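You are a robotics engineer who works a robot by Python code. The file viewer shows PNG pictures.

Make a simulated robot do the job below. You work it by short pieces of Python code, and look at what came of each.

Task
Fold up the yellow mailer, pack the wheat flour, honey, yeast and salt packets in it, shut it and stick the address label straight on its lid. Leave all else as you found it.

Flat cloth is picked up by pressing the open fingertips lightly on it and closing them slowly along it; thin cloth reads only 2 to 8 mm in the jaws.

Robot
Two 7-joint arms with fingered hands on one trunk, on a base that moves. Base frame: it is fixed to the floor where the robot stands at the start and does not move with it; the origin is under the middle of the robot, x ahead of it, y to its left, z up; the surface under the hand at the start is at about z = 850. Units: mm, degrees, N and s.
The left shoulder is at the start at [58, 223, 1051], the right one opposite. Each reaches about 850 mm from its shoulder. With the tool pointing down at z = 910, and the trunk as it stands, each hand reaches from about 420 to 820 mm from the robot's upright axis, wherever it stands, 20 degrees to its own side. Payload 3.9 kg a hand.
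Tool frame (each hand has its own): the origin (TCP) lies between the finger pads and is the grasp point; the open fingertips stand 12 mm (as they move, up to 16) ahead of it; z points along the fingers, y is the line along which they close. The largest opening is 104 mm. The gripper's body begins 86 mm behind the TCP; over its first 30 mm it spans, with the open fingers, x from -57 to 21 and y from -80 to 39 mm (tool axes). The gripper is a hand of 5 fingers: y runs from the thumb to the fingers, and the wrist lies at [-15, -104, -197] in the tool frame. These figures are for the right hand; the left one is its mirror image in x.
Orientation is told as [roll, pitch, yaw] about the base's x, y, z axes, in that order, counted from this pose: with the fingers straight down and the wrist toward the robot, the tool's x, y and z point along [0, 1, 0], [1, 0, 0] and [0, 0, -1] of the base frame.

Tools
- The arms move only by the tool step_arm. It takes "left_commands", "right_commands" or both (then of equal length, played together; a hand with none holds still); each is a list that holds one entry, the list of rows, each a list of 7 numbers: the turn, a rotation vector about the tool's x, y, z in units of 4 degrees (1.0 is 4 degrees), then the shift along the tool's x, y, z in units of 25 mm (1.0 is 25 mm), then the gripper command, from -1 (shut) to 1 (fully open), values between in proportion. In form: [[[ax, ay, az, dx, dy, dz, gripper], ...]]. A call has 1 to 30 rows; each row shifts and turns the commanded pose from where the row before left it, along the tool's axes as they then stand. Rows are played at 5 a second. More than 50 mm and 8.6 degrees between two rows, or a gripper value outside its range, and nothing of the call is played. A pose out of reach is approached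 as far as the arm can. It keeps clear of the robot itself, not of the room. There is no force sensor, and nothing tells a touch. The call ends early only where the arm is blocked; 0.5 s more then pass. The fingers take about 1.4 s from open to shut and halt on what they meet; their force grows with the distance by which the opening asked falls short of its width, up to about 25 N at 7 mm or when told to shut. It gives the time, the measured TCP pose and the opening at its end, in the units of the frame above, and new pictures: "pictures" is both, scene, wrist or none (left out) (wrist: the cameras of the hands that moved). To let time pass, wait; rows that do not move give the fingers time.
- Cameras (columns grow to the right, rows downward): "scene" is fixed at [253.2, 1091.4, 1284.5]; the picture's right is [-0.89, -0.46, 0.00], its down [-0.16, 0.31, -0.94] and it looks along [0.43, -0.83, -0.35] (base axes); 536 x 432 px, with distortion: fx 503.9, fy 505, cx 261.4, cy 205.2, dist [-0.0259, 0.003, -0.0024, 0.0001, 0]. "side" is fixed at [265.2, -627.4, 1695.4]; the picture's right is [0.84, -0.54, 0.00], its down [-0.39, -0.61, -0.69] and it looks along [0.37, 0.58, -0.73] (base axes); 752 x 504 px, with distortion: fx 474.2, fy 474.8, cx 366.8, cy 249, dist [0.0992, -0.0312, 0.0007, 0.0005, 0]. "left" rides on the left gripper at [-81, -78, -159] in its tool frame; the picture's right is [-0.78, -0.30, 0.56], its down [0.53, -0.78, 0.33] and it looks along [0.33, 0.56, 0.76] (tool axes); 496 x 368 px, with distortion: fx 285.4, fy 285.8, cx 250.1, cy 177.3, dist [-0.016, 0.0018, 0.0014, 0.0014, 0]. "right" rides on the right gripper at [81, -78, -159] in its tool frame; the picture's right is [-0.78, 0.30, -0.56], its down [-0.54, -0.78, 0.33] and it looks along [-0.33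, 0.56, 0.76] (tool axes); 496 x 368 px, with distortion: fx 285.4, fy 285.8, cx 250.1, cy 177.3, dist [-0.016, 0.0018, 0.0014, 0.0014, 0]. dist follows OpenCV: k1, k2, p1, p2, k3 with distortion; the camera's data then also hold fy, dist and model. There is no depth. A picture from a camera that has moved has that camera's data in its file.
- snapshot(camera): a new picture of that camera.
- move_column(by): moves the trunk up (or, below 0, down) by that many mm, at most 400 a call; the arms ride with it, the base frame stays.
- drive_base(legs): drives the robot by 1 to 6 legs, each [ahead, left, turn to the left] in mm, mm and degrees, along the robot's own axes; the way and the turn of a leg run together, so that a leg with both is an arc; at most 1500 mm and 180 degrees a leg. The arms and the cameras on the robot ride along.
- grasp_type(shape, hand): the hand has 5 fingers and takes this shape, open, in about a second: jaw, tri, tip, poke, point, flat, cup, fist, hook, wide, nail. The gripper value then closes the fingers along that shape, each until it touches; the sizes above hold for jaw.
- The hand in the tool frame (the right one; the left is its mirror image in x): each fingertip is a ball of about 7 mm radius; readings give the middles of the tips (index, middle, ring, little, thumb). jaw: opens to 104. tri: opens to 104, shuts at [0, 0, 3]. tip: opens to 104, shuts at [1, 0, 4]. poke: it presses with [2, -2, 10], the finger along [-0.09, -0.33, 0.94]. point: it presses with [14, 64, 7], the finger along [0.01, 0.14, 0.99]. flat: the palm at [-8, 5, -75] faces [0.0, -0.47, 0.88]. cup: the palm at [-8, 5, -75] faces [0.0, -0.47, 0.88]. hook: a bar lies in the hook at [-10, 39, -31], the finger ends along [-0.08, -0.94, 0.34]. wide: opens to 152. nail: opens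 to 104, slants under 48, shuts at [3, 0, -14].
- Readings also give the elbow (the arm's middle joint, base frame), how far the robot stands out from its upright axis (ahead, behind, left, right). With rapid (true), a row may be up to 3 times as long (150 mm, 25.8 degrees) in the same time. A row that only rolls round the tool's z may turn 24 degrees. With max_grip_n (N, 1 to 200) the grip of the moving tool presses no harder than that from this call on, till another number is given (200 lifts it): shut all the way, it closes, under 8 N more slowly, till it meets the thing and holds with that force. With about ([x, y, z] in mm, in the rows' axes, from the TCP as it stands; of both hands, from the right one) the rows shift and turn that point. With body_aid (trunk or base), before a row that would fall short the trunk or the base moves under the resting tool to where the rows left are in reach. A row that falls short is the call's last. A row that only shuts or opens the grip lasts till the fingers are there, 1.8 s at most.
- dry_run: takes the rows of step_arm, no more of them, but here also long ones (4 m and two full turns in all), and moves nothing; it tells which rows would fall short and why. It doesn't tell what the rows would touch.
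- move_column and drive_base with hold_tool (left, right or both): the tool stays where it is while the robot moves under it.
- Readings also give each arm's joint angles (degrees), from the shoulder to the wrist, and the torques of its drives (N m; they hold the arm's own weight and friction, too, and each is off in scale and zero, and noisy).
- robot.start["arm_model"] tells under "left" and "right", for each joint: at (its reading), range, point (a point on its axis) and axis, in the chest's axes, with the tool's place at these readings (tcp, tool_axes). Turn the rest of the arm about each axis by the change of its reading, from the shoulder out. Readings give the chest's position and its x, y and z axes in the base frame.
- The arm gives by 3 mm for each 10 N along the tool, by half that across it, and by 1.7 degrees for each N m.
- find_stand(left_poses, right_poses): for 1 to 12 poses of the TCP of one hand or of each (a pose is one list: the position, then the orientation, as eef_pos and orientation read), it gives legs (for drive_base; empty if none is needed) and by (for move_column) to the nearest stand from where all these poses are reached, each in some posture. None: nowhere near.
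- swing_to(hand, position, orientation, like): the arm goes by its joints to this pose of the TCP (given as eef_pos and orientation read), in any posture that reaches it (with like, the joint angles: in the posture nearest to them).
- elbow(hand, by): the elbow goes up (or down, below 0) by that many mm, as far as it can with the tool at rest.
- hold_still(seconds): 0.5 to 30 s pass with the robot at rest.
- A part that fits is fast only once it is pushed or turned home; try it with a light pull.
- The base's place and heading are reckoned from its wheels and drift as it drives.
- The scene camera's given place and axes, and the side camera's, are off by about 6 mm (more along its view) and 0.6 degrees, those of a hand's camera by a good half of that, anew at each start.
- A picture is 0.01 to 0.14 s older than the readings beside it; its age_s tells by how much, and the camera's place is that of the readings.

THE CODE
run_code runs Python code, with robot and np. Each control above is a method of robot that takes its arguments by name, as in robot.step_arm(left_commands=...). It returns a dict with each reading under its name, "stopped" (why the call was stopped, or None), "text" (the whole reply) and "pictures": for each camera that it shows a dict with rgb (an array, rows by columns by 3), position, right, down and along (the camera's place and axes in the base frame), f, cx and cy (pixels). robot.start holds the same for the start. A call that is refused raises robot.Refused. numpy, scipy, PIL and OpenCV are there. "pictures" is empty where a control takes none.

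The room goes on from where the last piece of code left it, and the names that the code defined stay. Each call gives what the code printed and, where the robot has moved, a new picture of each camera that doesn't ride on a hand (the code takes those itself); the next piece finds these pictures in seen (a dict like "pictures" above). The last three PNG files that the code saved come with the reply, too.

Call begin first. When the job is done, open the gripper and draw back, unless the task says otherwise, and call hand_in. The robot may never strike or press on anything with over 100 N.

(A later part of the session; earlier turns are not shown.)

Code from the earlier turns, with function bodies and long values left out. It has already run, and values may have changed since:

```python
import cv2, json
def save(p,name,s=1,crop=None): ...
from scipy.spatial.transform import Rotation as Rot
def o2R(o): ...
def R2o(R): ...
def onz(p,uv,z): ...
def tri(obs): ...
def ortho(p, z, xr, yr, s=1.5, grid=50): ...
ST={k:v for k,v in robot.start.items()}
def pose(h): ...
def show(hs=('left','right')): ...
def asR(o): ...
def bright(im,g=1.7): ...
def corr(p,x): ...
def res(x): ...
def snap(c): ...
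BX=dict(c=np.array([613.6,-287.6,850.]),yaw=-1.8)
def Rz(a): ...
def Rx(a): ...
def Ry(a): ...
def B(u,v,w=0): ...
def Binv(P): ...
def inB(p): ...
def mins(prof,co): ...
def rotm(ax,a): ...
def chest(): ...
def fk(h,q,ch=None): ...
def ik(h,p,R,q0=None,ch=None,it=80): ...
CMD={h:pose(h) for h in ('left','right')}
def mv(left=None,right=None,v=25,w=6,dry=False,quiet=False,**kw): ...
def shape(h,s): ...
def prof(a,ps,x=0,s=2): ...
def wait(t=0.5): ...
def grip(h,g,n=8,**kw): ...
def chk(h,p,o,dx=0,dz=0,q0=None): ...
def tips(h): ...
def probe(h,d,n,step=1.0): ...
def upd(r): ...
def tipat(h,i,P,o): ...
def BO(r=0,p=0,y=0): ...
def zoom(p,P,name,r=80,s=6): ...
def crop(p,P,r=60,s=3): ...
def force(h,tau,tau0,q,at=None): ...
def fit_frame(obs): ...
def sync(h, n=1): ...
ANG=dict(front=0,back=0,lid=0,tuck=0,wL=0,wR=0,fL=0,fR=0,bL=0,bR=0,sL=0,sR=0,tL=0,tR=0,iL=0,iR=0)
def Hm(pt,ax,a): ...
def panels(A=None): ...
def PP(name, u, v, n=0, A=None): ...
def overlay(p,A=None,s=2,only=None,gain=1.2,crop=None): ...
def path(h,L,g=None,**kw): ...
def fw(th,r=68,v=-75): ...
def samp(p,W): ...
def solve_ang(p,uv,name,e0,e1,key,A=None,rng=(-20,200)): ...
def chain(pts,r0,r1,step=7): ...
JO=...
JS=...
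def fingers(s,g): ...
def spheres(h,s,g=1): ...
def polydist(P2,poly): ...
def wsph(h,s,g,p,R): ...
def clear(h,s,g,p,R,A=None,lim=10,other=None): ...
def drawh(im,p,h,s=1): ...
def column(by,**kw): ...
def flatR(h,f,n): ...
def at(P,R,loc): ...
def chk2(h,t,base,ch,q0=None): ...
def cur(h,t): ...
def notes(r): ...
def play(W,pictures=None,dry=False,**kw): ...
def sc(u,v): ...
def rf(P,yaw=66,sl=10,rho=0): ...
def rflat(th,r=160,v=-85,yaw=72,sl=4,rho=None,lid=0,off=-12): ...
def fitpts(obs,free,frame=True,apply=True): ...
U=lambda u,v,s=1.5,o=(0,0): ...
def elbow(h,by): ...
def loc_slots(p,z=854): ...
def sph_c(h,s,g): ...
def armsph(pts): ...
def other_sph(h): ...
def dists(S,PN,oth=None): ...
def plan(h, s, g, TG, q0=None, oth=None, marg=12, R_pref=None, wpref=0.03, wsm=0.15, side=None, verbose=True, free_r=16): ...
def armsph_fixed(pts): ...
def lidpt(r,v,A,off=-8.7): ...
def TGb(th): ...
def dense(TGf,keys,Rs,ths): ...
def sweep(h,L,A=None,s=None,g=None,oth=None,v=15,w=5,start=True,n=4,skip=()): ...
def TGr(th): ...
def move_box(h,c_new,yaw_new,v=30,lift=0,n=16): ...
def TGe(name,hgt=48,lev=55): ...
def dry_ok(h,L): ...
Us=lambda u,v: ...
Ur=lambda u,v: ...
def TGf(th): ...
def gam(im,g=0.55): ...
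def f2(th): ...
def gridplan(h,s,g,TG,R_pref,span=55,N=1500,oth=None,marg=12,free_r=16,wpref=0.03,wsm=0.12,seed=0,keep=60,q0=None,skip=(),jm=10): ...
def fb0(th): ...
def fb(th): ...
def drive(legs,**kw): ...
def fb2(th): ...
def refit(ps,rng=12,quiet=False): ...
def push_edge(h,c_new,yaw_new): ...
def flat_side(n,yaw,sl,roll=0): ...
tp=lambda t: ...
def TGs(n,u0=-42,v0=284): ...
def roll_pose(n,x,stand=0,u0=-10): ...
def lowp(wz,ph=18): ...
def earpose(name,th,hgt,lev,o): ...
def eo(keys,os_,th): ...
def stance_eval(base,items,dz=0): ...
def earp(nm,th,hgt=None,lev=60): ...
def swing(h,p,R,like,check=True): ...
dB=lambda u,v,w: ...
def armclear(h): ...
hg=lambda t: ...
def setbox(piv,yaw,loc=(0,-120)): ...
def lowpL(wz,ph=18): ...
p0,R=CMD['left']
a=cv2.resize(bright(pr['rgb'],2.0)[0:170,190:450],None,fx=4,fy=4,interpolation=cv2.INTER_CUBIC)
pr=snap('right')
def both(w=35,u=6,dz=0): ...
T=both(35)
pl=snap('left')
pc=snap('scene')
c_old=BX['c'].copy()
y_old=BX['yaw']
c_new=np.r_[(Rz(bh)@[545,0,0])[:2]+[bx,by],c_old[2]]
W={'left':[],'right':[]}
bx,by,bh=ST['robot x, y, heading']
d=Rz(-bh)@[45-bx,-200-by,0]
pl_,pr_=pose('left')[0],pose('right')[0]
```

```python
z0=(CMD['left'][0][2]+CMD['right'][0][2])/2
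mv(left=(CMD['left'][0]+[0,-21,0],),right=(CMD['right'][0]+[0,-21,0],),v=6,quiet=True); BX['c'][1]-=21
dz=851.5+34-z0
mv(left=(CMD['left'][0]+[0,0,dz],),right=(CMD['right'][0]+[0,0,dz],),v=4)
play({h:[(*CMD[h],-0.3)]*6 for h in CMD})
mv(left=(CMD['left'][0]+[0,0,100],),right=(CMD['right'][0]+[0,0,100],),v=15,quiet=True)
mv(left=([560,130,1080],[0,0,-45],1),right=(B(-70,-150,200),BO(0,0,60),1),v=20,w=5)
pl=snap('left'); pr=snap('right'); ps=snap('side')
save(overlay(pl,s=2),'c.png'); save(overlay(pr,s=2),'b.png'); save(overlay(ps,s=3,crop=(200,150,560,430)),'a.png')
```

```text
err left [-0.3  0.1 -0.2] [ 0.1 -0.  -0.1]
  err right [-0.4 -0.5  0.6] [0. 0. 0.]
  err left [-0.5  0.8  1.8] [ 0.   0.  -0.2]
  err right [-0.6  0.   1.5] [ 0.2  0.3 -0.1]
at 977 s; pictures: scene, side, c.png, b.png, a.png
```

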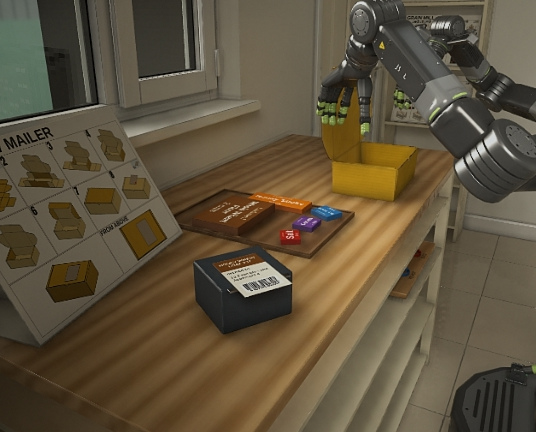

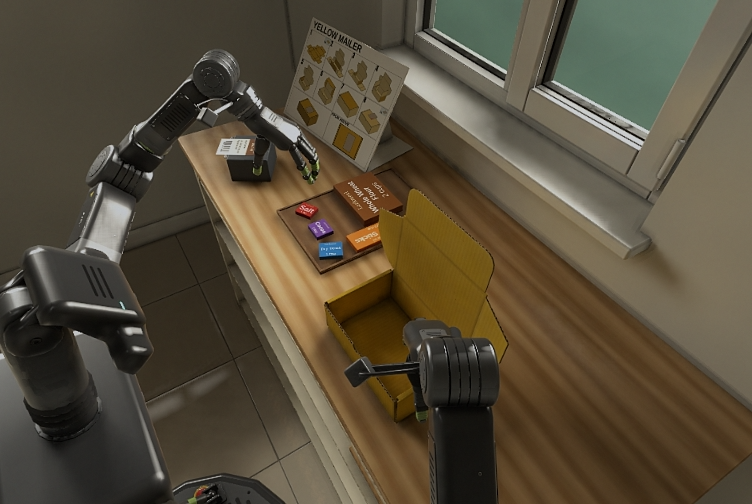

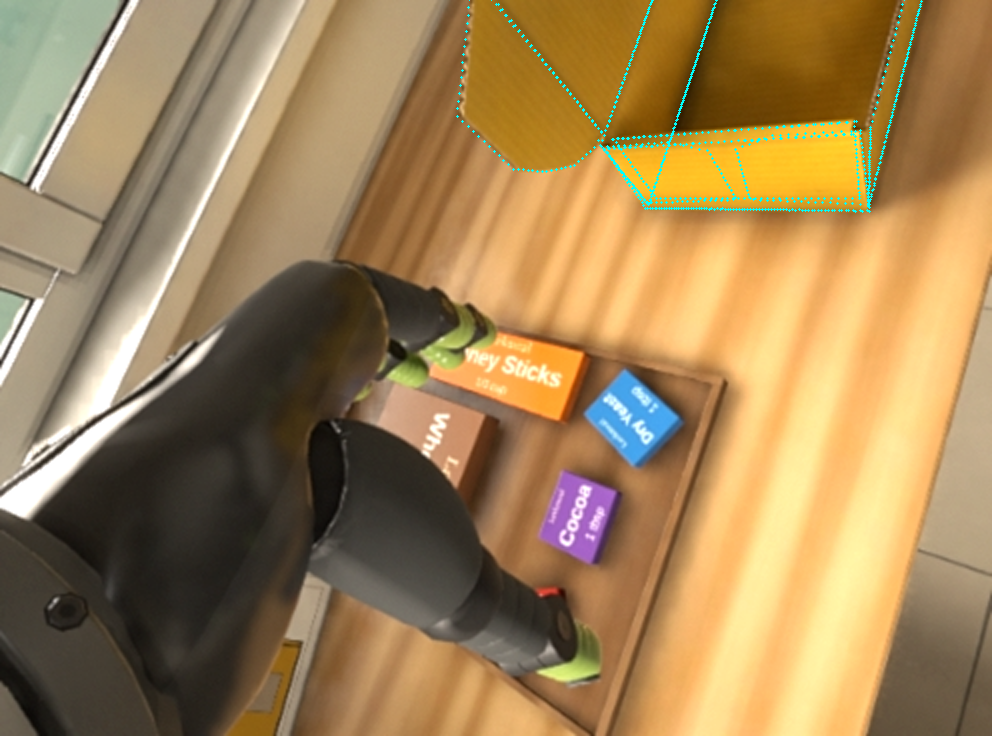

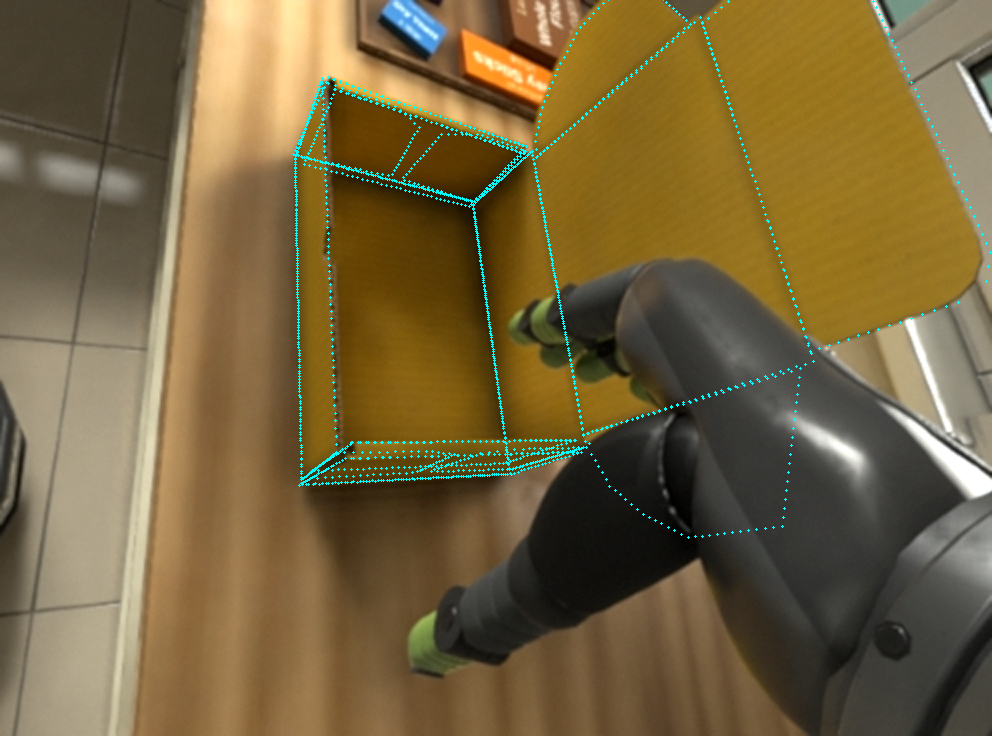

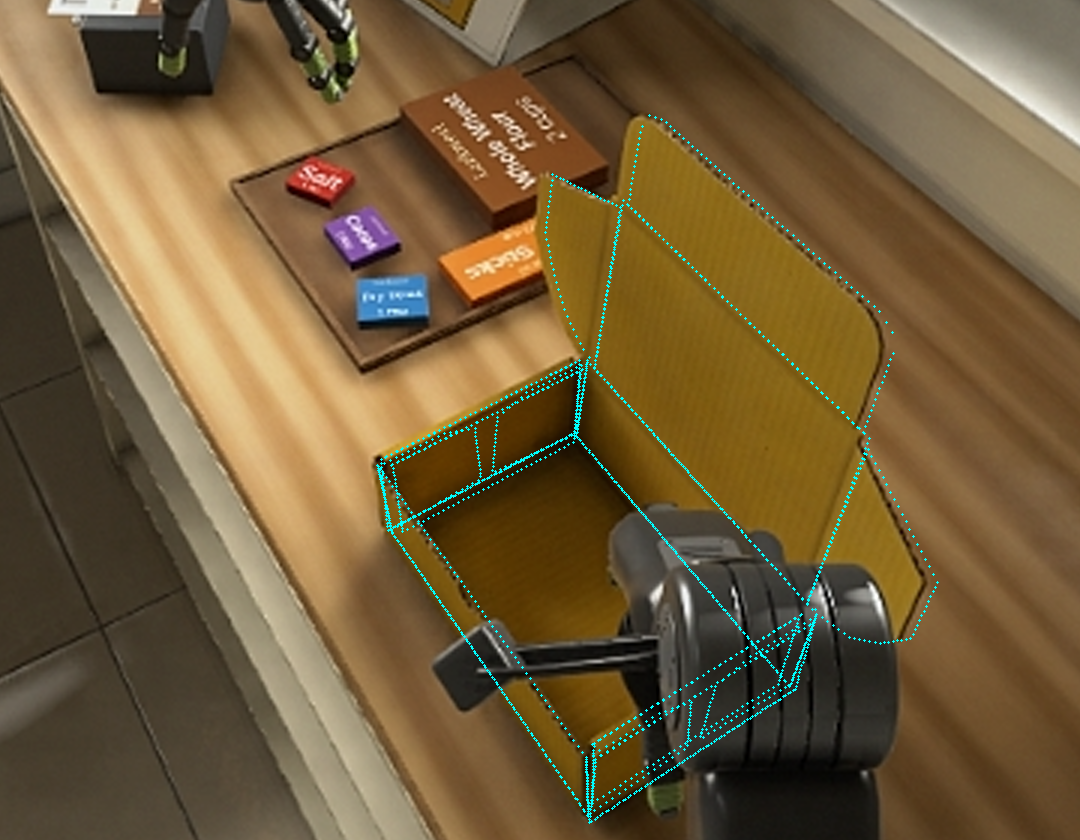

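```python
CAMT={'left':(np.array([-81,-78,-159.]),np.array([[-0.78,-0.30,0.56],[0.53,-0.78,0.33],[0.33,0.56,0.76]])),'right':(np.array([81,-78,-159.]),np.array([[-0.78,0.30,-0.56],[-0.54,-0.78,0.33],[-0.33,0.56,0.76]]))}
def lookat(h,cp,tg,px,R0):
    c,M=CAMT[h]; r=np.array([(px[0]-250)/285.4,(px[1]-177)/285.8,1])@M; r/=np.linalg.norm(r); d=np.array(tg,float)-cp; d/=np.linalg.norm(d); a=asR(R0)@r
    ax=np.cross(a,d); R=Rot.from_rotvec(ax/np.linalg.norm(ax)*np.arctan2(np.linalg.norm(ax),a@d)).as_matrix()@asR(R0); return np.array(cp,float)-R@c,R
V1=lookat('left',np.array([620,200,1200.]),(760,160,870),(350,140),[0,0,-60]); V2=lookat('left',np.array([500,60,1150.]),(740,160,870),(350,140),[0,0,-20])
for V in (V1,V2): print(V[0].round(),R2o(V[1]).round(),cur('left',V))
sweep('left',[V1,V2])
```

```text
[ 744.  242. 1056.] [ 16.  12. -49.] l [ 744.  242. 1056.] e21/1 m12 q[121.  28. -67.  14.  79. -90. -69.] elb[ 389.  158. 1143.] wr[ 652.  254. 1260.]
[ 604.  187. 1045.] [23. -6. -6.] l [ 604.  187. 1045.] e0/0 m27 q[119.  65. -78. 103.  64. -88.  21.] elb[ 264.  308. 1087.] wr[ 475.  136. 1220.]
sweep left []
at 977 s; pictures: none, as the robot has not moved
```

```python
mv(right=([440,-470,1060],[0,0,35]),left=([540,60,1090],[0,0,-30]),v=20,quiet=True)
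drive([[48,150,0]])
for h in CMD: CMD[h]=pose(h)
print(cur('left',V1)); print(cur('left',V2))
mv(left=V2,v=20,w=5); q2=snap('left'); mv(left=V1,v=20,w=5); q1=snap('left')
save(cv2.resize(q1['rgb'],None,fx=2.5,fy=2.5,interpolation=cv2.INTER_CUBIC),'a.png'); save(cv2.resize(q2['rgb'],None,fx=2.5,fy=2.5,interpolation=cv2.INTER_CUBIC),'b.png'); show()
```

```text
left cmd err [-7.8  1.3  1.6]
right cmd err [-9.   2.2  1.5]
base [98.9, -51.9, -0.2]
l [ 744.  242. 1056.] e0/0 m27 q[120.  37. -79.  57.  91. -88. -33.] elb[ 419.  350. 1129.] wr[ 674.  263. 1267.]
l [ 604.  187. 1045.] e0/0 m19 q[132.  49. -92. 116.  70. -96.  49.] elb[ 355.  407. 1155.] wr[ 475.  136. 1220.]
  err left [-0.4  1.  -2.5] [ 0.3 -0.1 -0. ]
  err left [-0.6  1.5 -2.5] [0.2 0.3 0.1]
left [743.5, 243.1, 1053.3] [15.8, 12.4, -49.4] w 97.4 J [120.2, 36.2, -74.5, 57.7, 88.4, -91.7, -33.0] elb [425.3, 348.7, 1116.3]
right [487.9, -320.2, 1063.1] [0.1, -0.1, 35.1] w 98.4 J [110.0, 70.2, -47.8, 117.8, 106.5, -96.1, 19.2] elb [284.5, -578.7, 1057.3]
t 988.5 stopped None
at 989 s; pictures: scene, side, a.png, b.png
```

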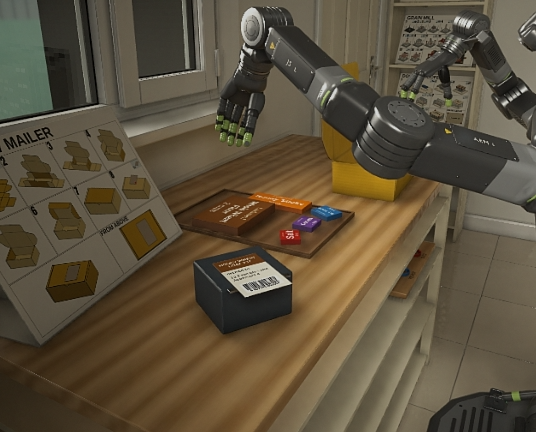

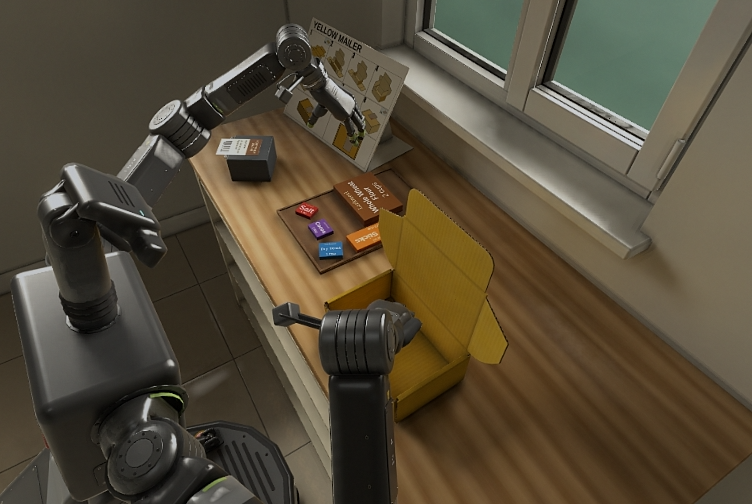

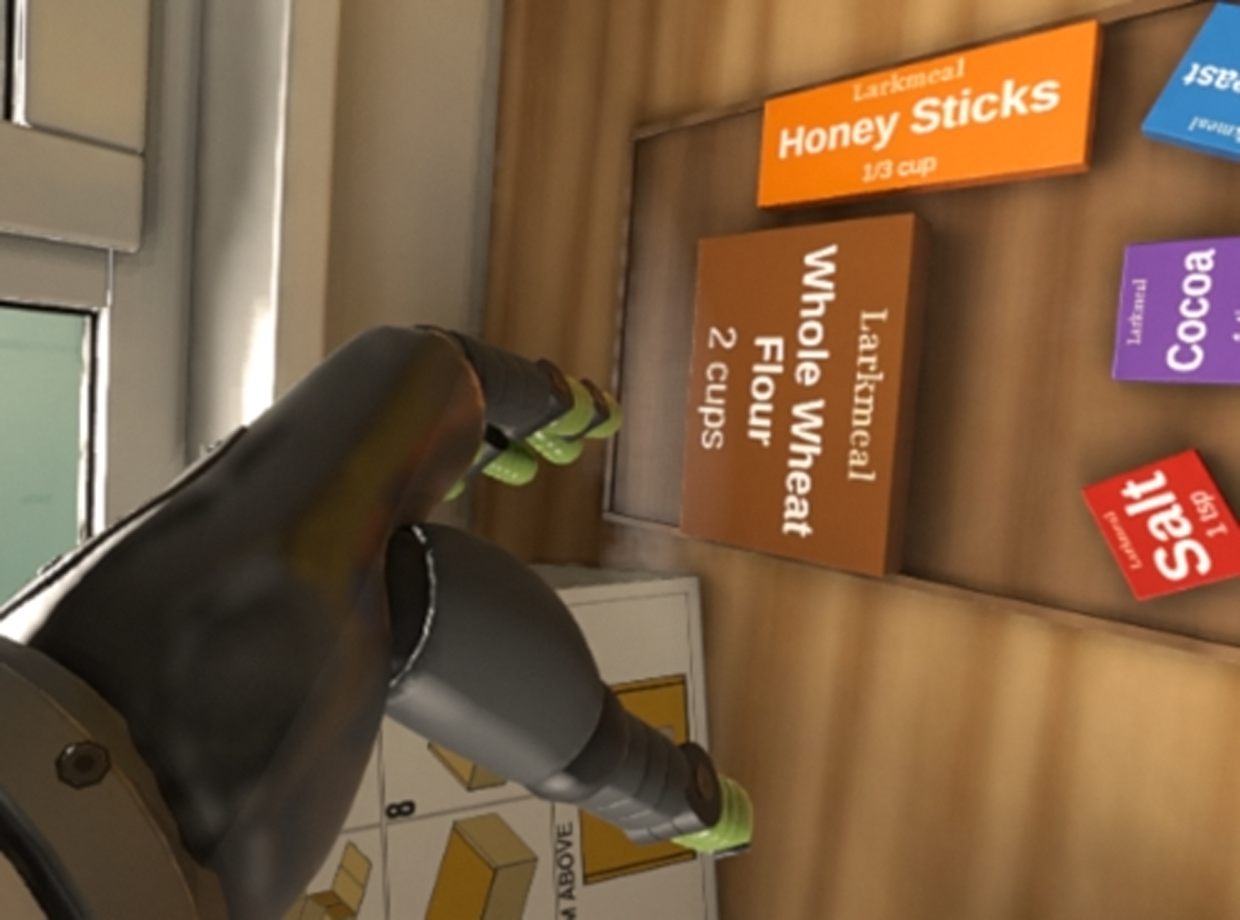

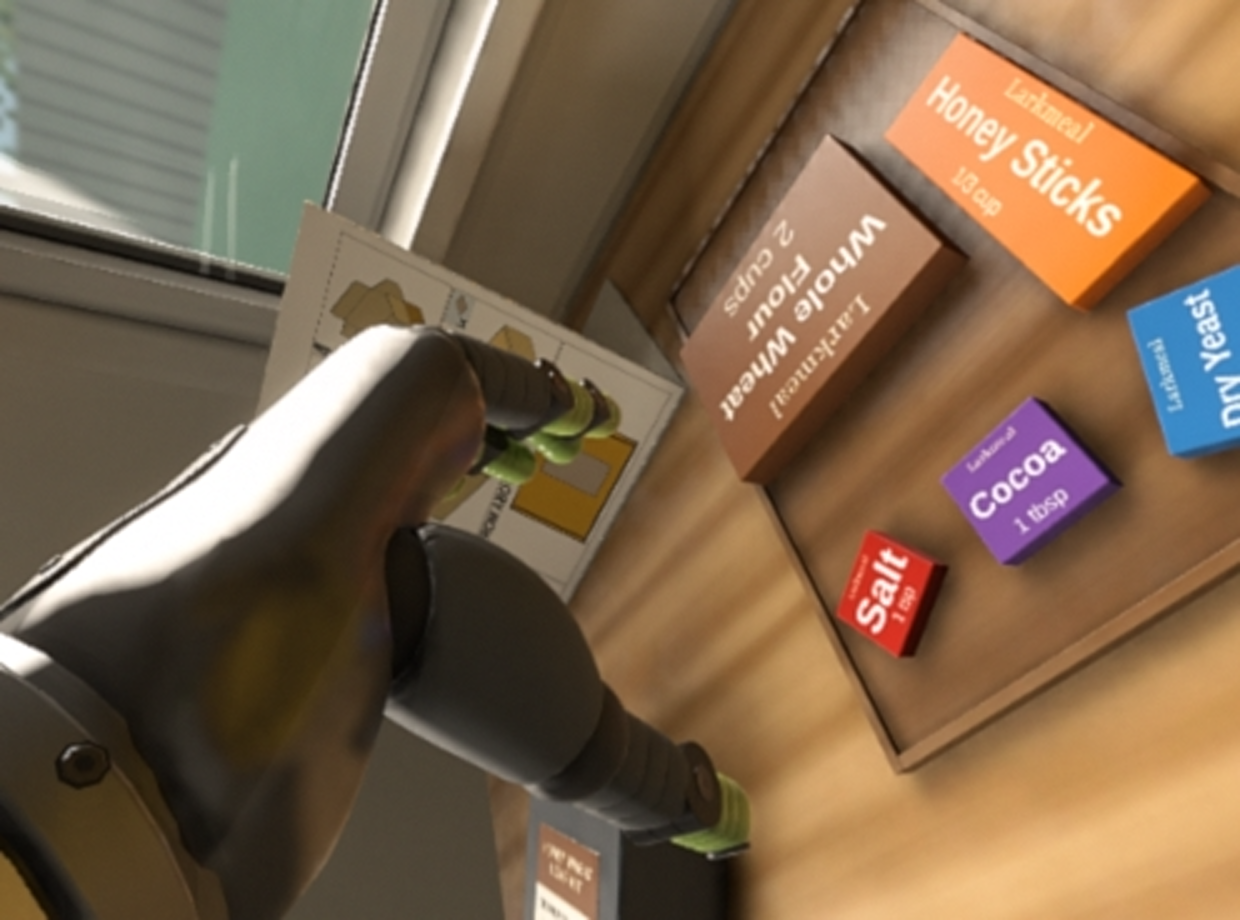

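```python
def T2(a,b):
    X,r=tri([(q1,U(*a,2.5)),(q2,U(*b,2.5))]); return X.round(1),np.abs(r).max()
for n,a,b in [('fl nr',(914,213),(946,243)),('fl fr',(700,239),(831,134)),('fl fl',(679,533),(681,350)),('fl nl',(884,575),(740,478)),('fl bot',(932,230),(967,258)),
 ('ho fl',(757,207),(886,134)),('ho fr',(765,101),(961,34)),('ho nr',(1097,20),(1199,178)),('ho nl',(1086,168),(1069,304)),('ye',(1143,131),(1128,312)),('sa',(1083,489),(868,530)),('sa',(1194,449),(933,561)),('sa',(1140,600),(835,612)),('co',(1126,246),(1032,398)),('co',(1113,378),(941,480)),('tray',(603,515),(668,300))]:
    print(n,*T2(a,b))
im=np.hstack([ortho(q1,875,(560,950),(0,310),2),ortho(pl,872,(560,950),(0,310),2)]); save(im,'a.png')
for s in ('jaw','wide','tri','tip'):
    for g in (1,0.6):
        try:
            S,N=sph_c('left',s,g)
            print(s,g,[(z,int((S[:,1]-S[:,3])[(np.abs(S[:,2]-z)<8)].min()),int((S[:,1]+S[:,3])[(np.abs(S[:,2]-z)<8)].max())) for z in (0,-15,-30,-45,-60,-75,-90) if (np.abs(S[:,2]-z)<8).any()])
        except Exception as e: print(s,g,repr(e))
```

```text
fl nr [740.1 102.  875.8] 0.5
fl fr [857.4  98.4 875.9] 0.8
fl fl [865.4 262.8 874.8] 0.3
fl nl [744.  264.7 880. ] 0.2
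fl bot [739.2 104.6 857.5] 0.7
ho fl [827.4  83.  867.4] 0.3
ho fr [823.5  29.  869.1] 1.2
ho nr [674.6  34.9 869.8] 0.4
ho nl [676.5  91.3 868.7] 0.8
ye [658.1  80.9 867.3] 0.1
sa [670.2 219.4 868.3] 0.3
sa [636.7 201.  868.6] 0.2
sa [649.8 258.9 869.8] 0.4
co [660.8 124.8 867.5] 0.7
co [662.5 175.5 868.1] 0.5
tray [941.  264.1 856.8] 0.5
jaw 1 [(0, -67, 67), (-15, -64, 66), (-30, -61, 65), (-45, -54, 61), (-60, -50, 54), (-75, -46, 43), (-90, -40, 34)]
jaw 0.6 [(0, -56, 56), (-15, -55, 58), (-30, -53, 59), (-45, -51, 56), (-60, -48, 51), (-75, -43, 42), (-90, -39, 34)]
wide 1 TypeError("'NoneType' object is not iterable")
wide 0.6 TypeError("'NoneType' object is not iterable")
tri 1 TypeError("'NoneType' object is not iterable")
tri 0.6 TypeError("'NoneType' object is not iterable")
tip 1 [(0, -67, 66), (-15, -64, 64), (-30, -61, 62), (-45, -54, 56), (-60, -50, 51), (-75, -46, 42), (-90, -40, 34)]
tip 0.6 [(0, -56, 55), (-15, -55, 55), (-30, -53, 54), (-45, -51, 51), (-60, -48, 47), (-75, -43, 42), (-90, -39, 34)]
at 989 s; pictures: a.png
```

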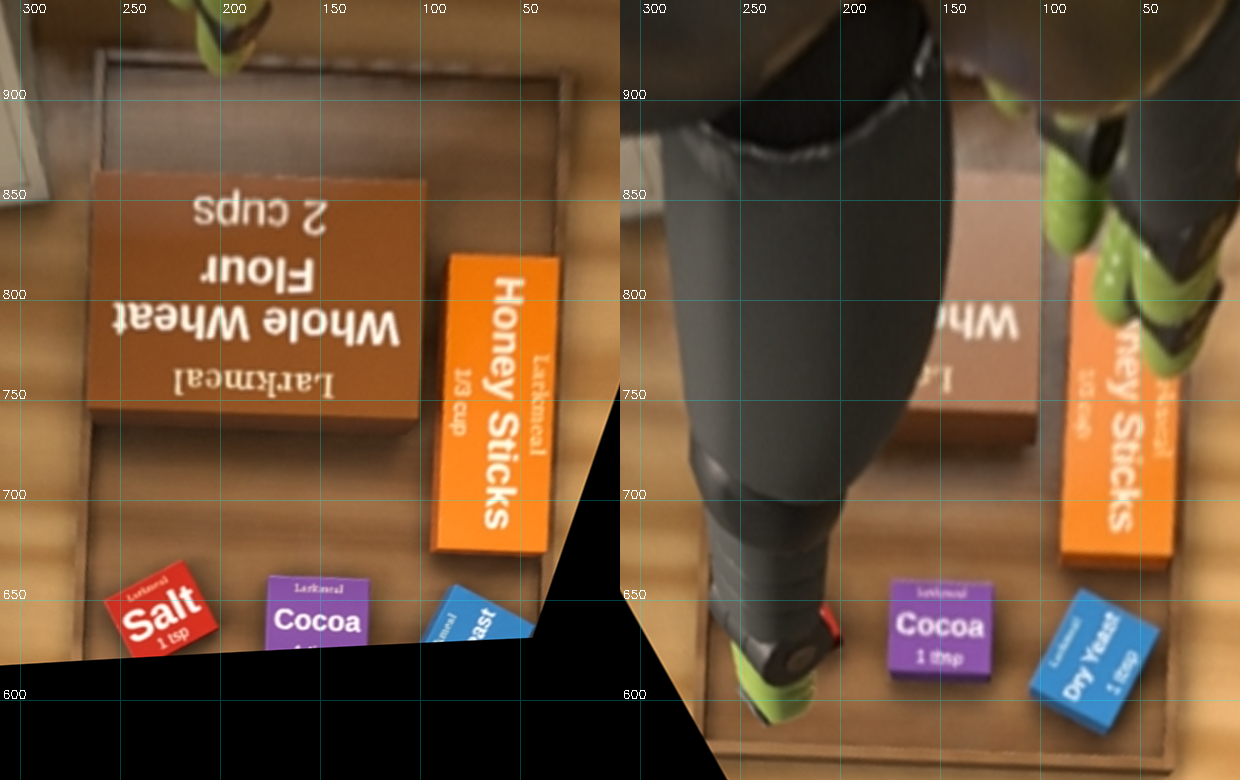

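```python
for h in CMD: CMD[h]=pose(h)
FL=np.array([802,180,866.]); Rf=o2R([0,0,-1.8])
print(cur('left',(FL,Rf)),cur('left',(FL+[0,0,150],Rf)))
mv(left=(FL+[0,0,130],Rf),v=20,w=5)
shape('left','wide')
def tl(h):
    p,R=pose(h); return ((np.array(tips(h))-p)@R).round(0).astype(int).tolist()
print(1,ST['left_width'],tl('left'))
for g in (0.7,0.55,0.4,0.85):
    grip('left',g,5); wait(); print(g,ST['left_width'],tl('left'))
pl=snap('left'); pc=snap('scene'); save(cv2.resize(pl['rgb'],None,fx=2,fy=2,interpolation=cv2.INTER_CUBIC),'a.png'); save(cv2.resize(bright(pc['rgb'],1.5)[40:260,150:380],None,fx=4,fy=4,interpolation=cv2.INTER_CUBIC),'b.png')
```

```text
l [802. 180. 866.] e0/0 m45 q[ 97.  36. -74.  71.  62. -70.  34.] elb[ 440.  347. 1007.] wr[ 698.  198. 1063.] l [ 802.  180. 1016.] e0/0 m35 q[115.  31. -76.  60.  73. -80.  26.] elb[ 447.  320. 1095.] wr[ 698.  198. 1213.]
  err left [-0.5  0.6 -0.2] [-0.2  0.   0.1]
1 148.6 [[-7, 81, -13], [10, 81, -11], [27, 80, -15], [45, 73, -33], [0, -83, -14]]
0.7 127.7 [[-5, 72, -5], [11, 73, -3], [29, 72, -8], [43, 69, -28], [0, -72, -5]]
0.55 116.8 [[-6, 66, -1], [11, 66, 0], [27, 66, -4], [43, 63, -25], [-1, -66, -2]]
0.4 105.8 [[-6, 60, 2], [11, 60, 3], [27, 61, 0], [42, 59, -20], [0, -61, 0]]
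0.85 142.4 [[-6, 77, -10], [11, 77, -8], [28, 77, -12], [44, 73, -33], [1, -78, -10]]
at 1004 s; pictures: scene, side, a.png, b.png
```

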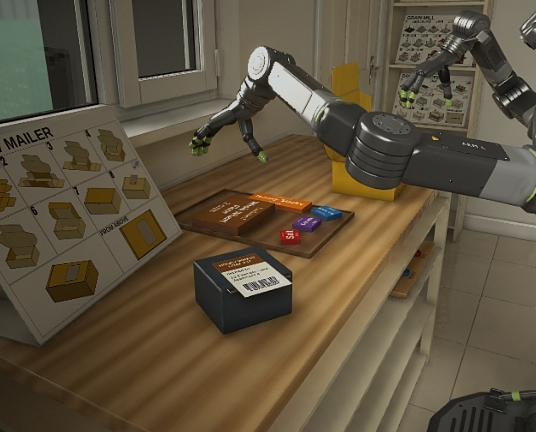

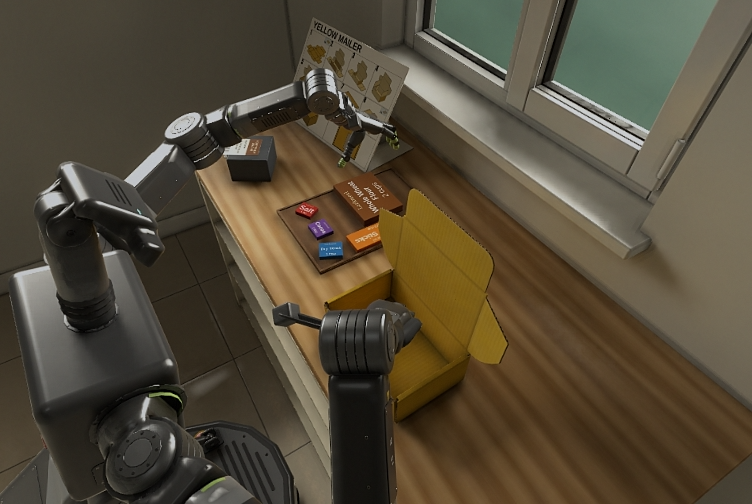

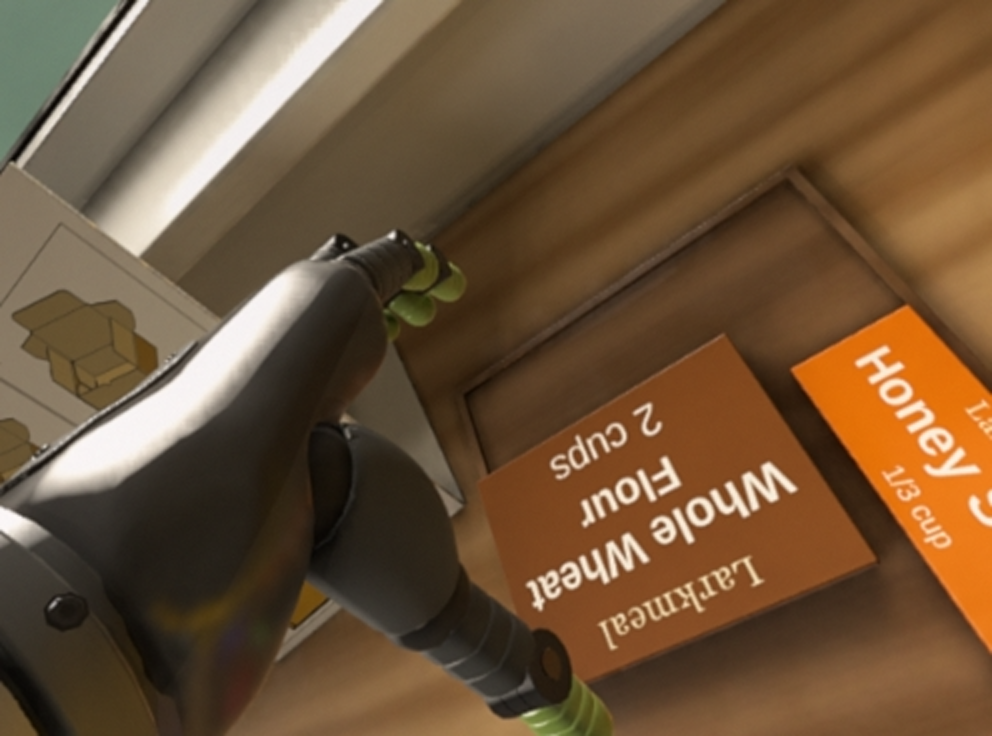

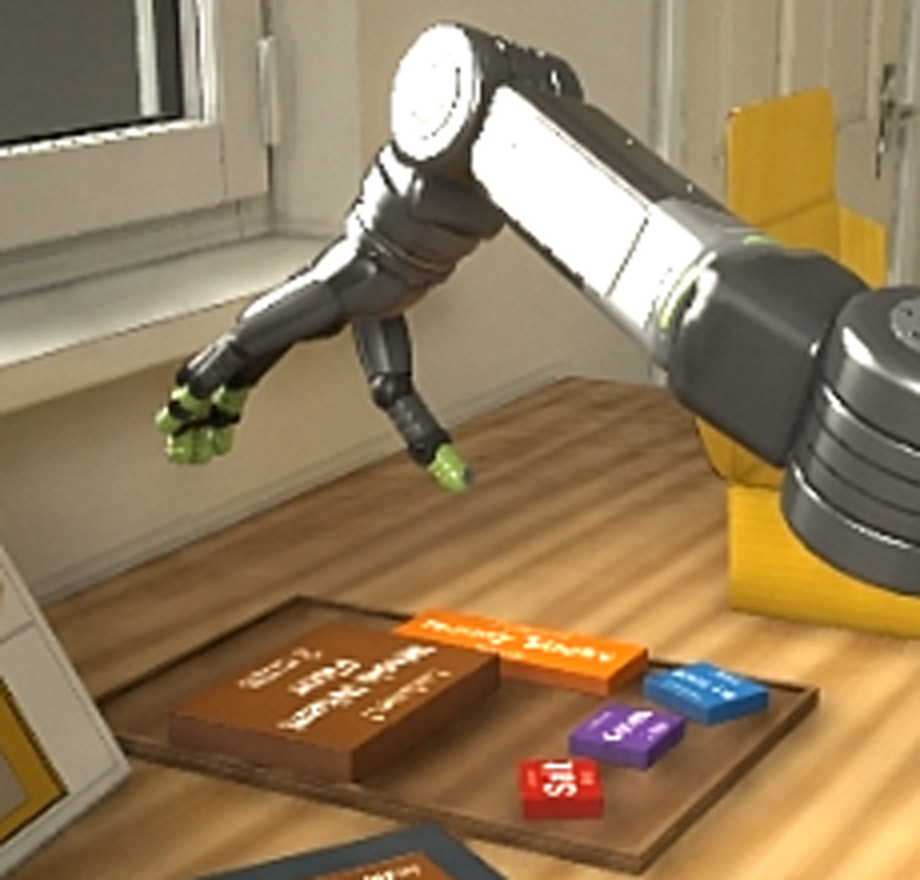

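```python
for n,a,b,c in [('nr',(914,213),(946,243),(876,561)),('fr',(700,239),(831,134),(724,334)),('fl',(679,533),(681,350),(479,480))]:
    print(n,tri([(q1,U(*a,2.5)),(q2,U(*b,2.5)),(pl,U(*c,2))])[0].round(1))
print('ho',tri([(q1,U(757,207,2.5)),(q2,U(886,134,2.5)),(pl,U(791,369,2))])[0].round(1),tri([(q1,U(765,101,2.5)),(q2,U(961,34,2.5)),(pl,U(908,304,2))])[0].round(1))
print('tray',tri([(q1,U(633,137,2.5)),(pl,U(794,168,2))]))
FL=np.array([801.5,177,866.])
mv(left=(FL+[0,0,30],Rf),v=15,quiet=True); mv(left=(FL,Rf),v=6)
play({'left':[(FL,Rf,g) for g in np.linspace(0.8,0.3,8)]+[(FL,Rf,-1)]*5},max_grip_n=20); print(ST['left_width'],tl('left'))
pc0=snap('scene')
mv(left=(FL+[0,0,14],),v=2); wait(1); print(ST['left_width'],tl('left'))
pl=snap('left'); pc=snap('scene'); save(cv2.resize(pl['rgb'],None,fx=2,fy=2,interpolation=cv2.INTER_CUBIC),'a.png'); save(np.vstack([cv2.resize(bright(p_['rgb'],1.5)[150:260,160:380],None,fx=4,fy=4,interpolation=cv2.INTER_CUBIC) for p_ in (pc0,pc)]),'b.png')
```

```text
nr [738.6 102.6 877.8]
fr [855.3  98.7 877.5]
fl [863.2 261.6 876.1]
ho [825.1  83.5 869.5] [822.4  29.2 870.1]
tray (array([928.89191963,  17.14900271, 855.02572426]), [array([ 0.9, -0.8]), array([-1.7, -0.3])])
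  err left [ 1.   0.  -0.3] [-0.2  0.1 -0.1]
117.3 [[-6, 67, -1], [11, 66, 1], [28, 66, -4], [43, 59, -21], [0, -61, 0]]
  err left [1.2 0.8 0.9] [-0.4 -0.2 -0. ]
117.4 [[-6, 67, -1], [11, 66, 1], [27, 66, -3], [43, 59, -21], [1, -61, 0]]
at 1014 s; pictures: scene, side, a.png, b.png
```

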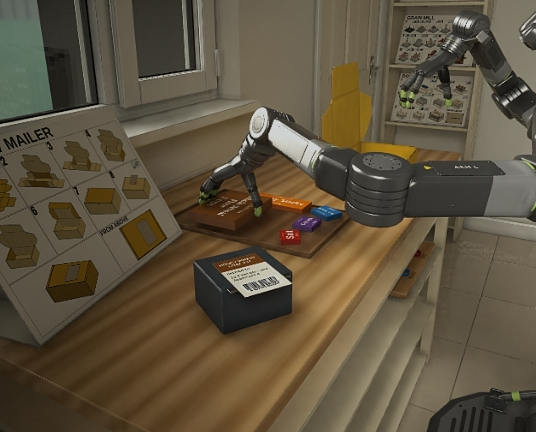

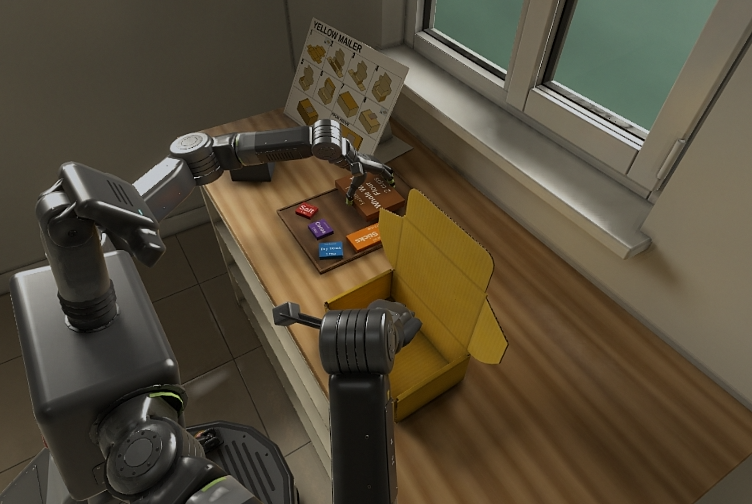

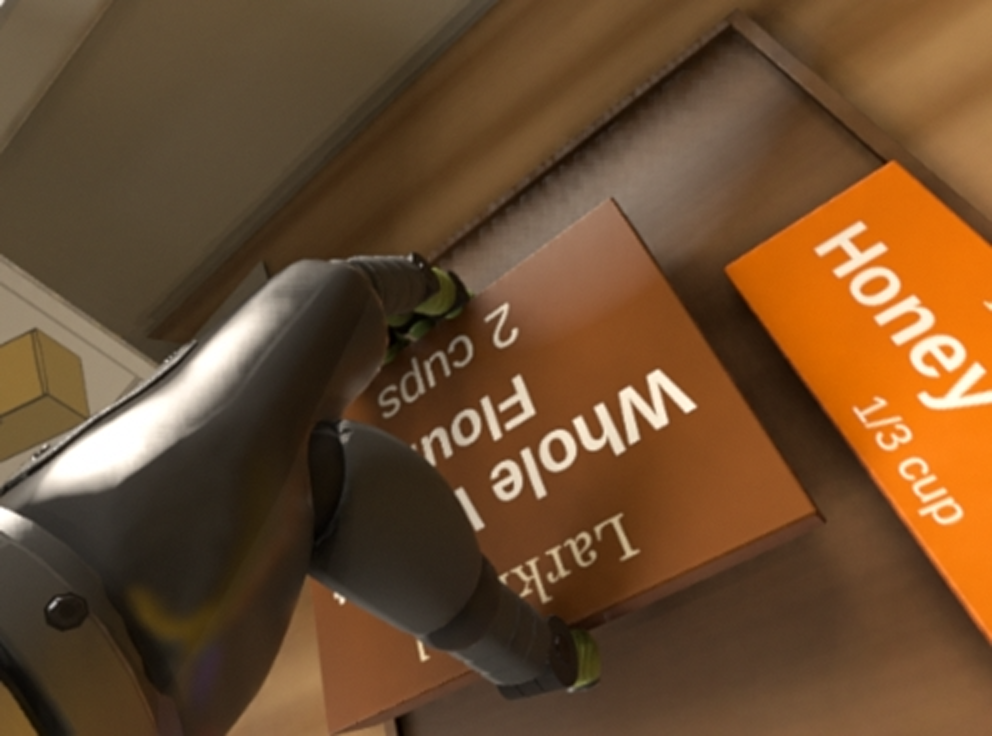

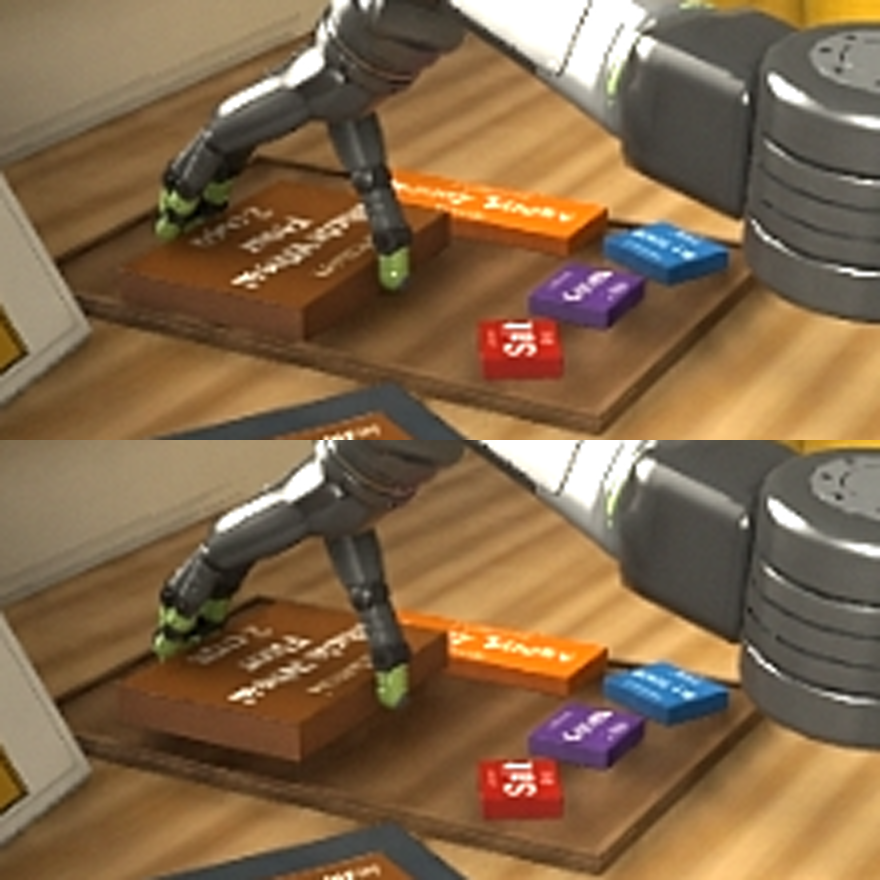

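```python
C=np.array([onz(pl,U(*uv,2),891.5) for uv in [(613,198),(814,514),(331,734)]]).reshape(3,3); print(C.round(1))
p,R=pose('left'); cen=(C[0]+C[2])/2; print('centre in tool',((cen-p)@R).round(1),'yaw',np.degrees(np.arctan2(-(C[2]-C[1])[0],(C[2]-C[1])[1])),np.degrees(np.arctan2((C[0]-C[1])[1],(C[0]-C[1])[0])),R2o(R))
for w in (130,14): print(cur('left',(B(0,-5,w),BO(0,0,0))))
obsR=lookat('right',B(-130,-260,290),B(0,0,30),(150,170),[0,0,60]); print(obsR[0].round(),R2o(obsR[1]).round(),cur('right',obsR))
sweep('right',[obsR])
```

```text
[[858.2  98.  891.5]
 [744.9 102.7 891.5]
 [751.  264.3 891.5]]
centre in tool [  3.5   1.8 -11. ] yaw -2.155666730979598 -2.368983813257971 [-0.3 -0.1 -1.8]
l [ 590. -230.  982.] e0/0 m12 q[128. -11. -91.  75.  80. -88.  87.] elb[ 449.   86. 1168.] wr[ 486. -215. 1179.]
l [ 590. -230.  866.] e0/0 m12 q[113. -11. -95.  82.  65. -86.  95.] elb[ 476.   87. 1088.] wr[ 486. -215. 1063.]
[ 584. -400. 1018.] [  3. -22.  62.] r [ 584. -400. 1018.] e0/0 m28 q[ 75.  68. -27.  87. 122. -87. -39.] elb[ 284. -577.  984.] wr[ 528. -562. 1162.]
Traceback (most recent call last):
  File "code52", line 10, in sweep
    if oth is None: oth=other_sph('left' if h=='right' else 'right')
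                        ~~~~~~~~~^^^^^^^^^^^^^^^^^^^^^^^^^^^^^^^^^^^
  File "code50", line 20, in other_sph
    S,N=wsph(h,ST[h+'_shape'],G[h],*CMD[h]); return np.vstack([S[::2],armsph(fk(h,ST[h+'_joint angles'])[2])])
        ~~~~^^^^^^^^^^^^^^^^^^^^^^^^^^^^^^^
  File "code34", line 39, in wsph
    S,N=spheres(h,s,g); return np.c_[p+S[:,:3]@R.T,S[:,3]],N
        ~~~~~~~^^^^^^^
  File "code34", line 25, in spheres
    for i,f in enumerate(fingers(s,g)):
               ~~~~~~~~~^^^^^^^^^^^^^^
TypeError: 'NoneType' object is not iterable
at 1014 s; pictures: none, as the robot has not moved
```

```python
_f0=fingers
def fingers(s,g):
    if s=='wide':
        t=(g+1)/2*152/104; return list(np.array(JS)*(1-t)+np.array(JO)*t)
    return _f0(s,g)
mv(left=(FL+[0,0,60],),v=8,quiet=True); mv(left=([600,120,1000],[0,0,0]),v=12,quiet=True)
mv(right=([480,-330,1070],[0,-10,50]),quiet=True)
print(ST['left_width'])
drive([[-40,-230,0]])
for h in CMD: CMD[h]=pose(h)
print(cur('right',obsR),cur('left',(B(0,-5,130),BO(0,0,0))),cur('left',(B(0,-5,14),BO(0,0,0))))
mv(right=obsR,v=20,w=5)
pl=snap('left'); pr=snap('right'); save(overlay(pl,s=2),'a.png'); save(overlay(pr,s=2),'b.png'); show()
```

```text
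117.9
left cmd err [ 6.  -1.6  0.4]
right cmd err [ 5.9  0.8 -1.4]
base [53.4, -284.1, -0.2]
r [ 584. -400. 1018.] e0/0 m44 q[ 89.  46. -46. 100. 101. -69. -10.] elb[ 353. -736.  986.] wr[ 528. -562. 1162.] l [ 590. -230.  982.] e0/0 m29 q[125.  28. -90. 103.  77. -86.  76.] elb[ 398.   73. 1143.] wr[ 486. -215. 1179.] l [ 590. -230.  866.] e0/0 m32 q[110.  30. -93. 110.  61. -83.  83.] elb[ 416.   80. 1066.] wr[ 486. -215. 1063.]
  err right [ 0.4 -1.4  1. ] [ 0.2 -0.   0.2]
left [560.5, -113.2, 1000.3] [-0.1, -0.3, -0.3] w 117.5 J [117.8, 48.0, -75.9, 114.9, 76.5, -93.8, 64.6] elb [346.7, 167.5, 1097.0]
right [584.3, -401.6, 1019.3] [3.4, -21.8, 62.4] w 98.5 J [93.3, 49.8, -52.5, 101.3, 105.6, -64.3, -11.4] elb [344.3, -746.9, 1003.6]
t 1027.9 stopped None
at 1028 s; pictures: scene, side, a.png, b.png
```

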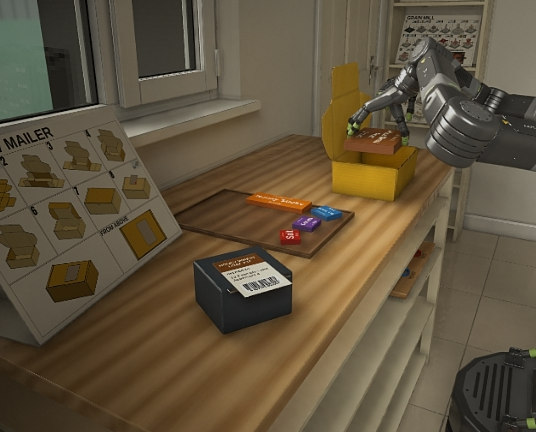

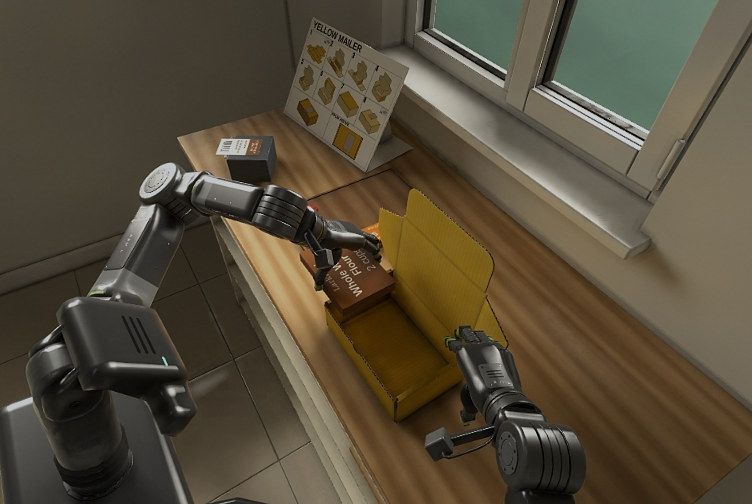

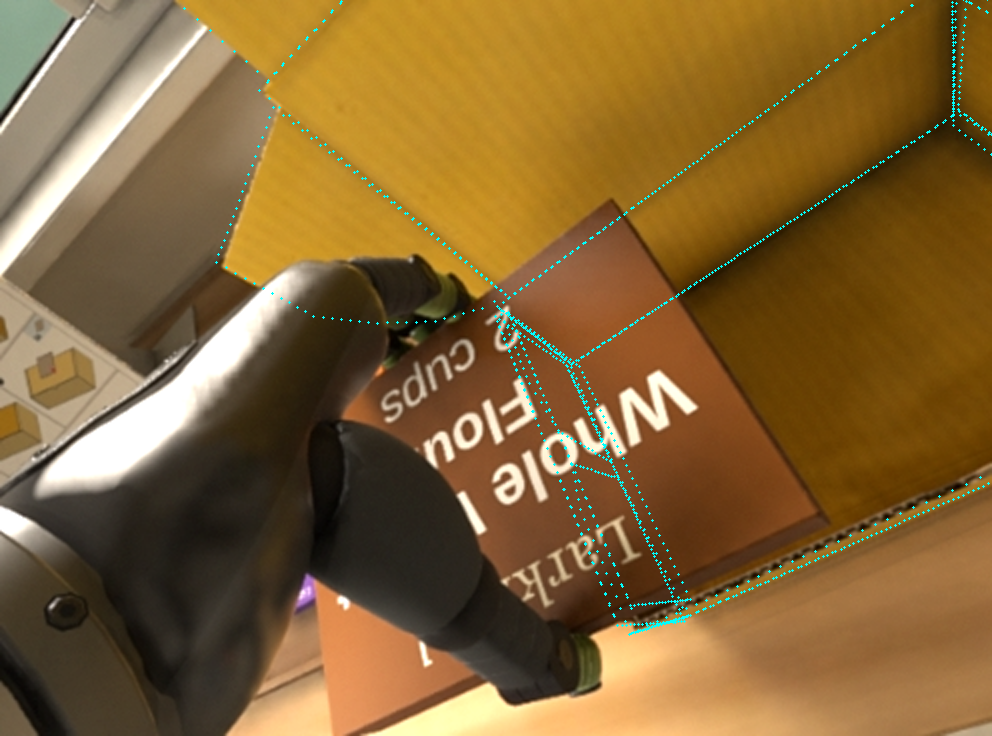

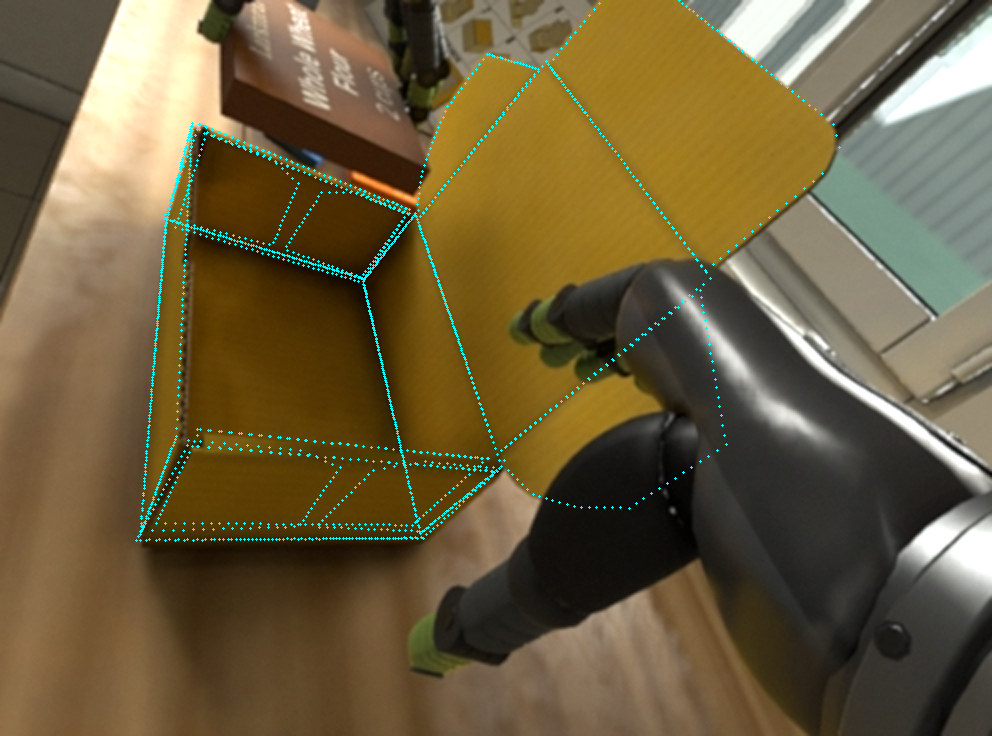

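```python
obs=[(pr,U(198,126,2),'front',(-161.5,120)),(pr,U(184,438,2),'front',(-161.5,-120)),(pr,U(139,542,2),'base',(-80.5,-124.7,-1.3)),(pr,U(423,539,2),'base',(80.5,-124.7,-1.3)),(pr,U(544,62,2),'lid',(315,111.5)),(pr,U(713,266,2),'lid',(315,-111.5)),(pl,U(263,89,2),'lid',(315,111.5)),(pl,U(634,624,2),'front',(-161.5,120)),(pl,U(958,124,2),'base',(77.5,-114,1.5))]
fitpts(obs,['front','lid'])
mv(right=(CMD['right'][0]+[0,-35,10],),quiet=True)
R=BO(0,0,0.4); L=[(B(-20,-3,140),R),(B(-3,-3,115),R),(B(-3,-3,75),R),(B(-3,-3,14),R)]
sweep('left',L,g=0.55,n=5)
mv(left=L[0],v=12,quiet=True); mv(left=L[1],v=8,quiet=True); mv(left=L[2],v=6); wait()
pl=snap('left'); pr=snap('right'); save(overlay(pl,s=2),'a.png'); save(overlay(pr,s=3,only=['none'],gain=1.6,crop=(50,0,330,280)),'b.png'); print(Binv(np.array(tips('left'))).round(1))
```

```text
frame [ 590.2 -226.4  851.5] -0.3 {'front': np.float64(88.0), 'lid': np.float64(-0.4)} res [0.6 0.6 3.2 1.8 0.8 6.4 0.9 3.  6. ]
sweep left [(-0.0, 'base', 'middle', 3), (0.8, 'front', 'thumb', 3), (2.8, 'obst3', 'middle', 3), (7.4, 'back', 'ring', 3), (12.7, 'lid', 'ring', 2)]
  err left [0.9 1.5 0. ] [ 0.  -0.2  0.1]
[[ 63.9  -6.3  76.5]
 [ 61.   10.7  75.3]
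 [ 61.   26.   76.6]
 [ 56.   42.2  96. ]
 [-64.8  -1.2  76. ]]
at 1035 s; pictures: scene, side, a.png, b.png
```

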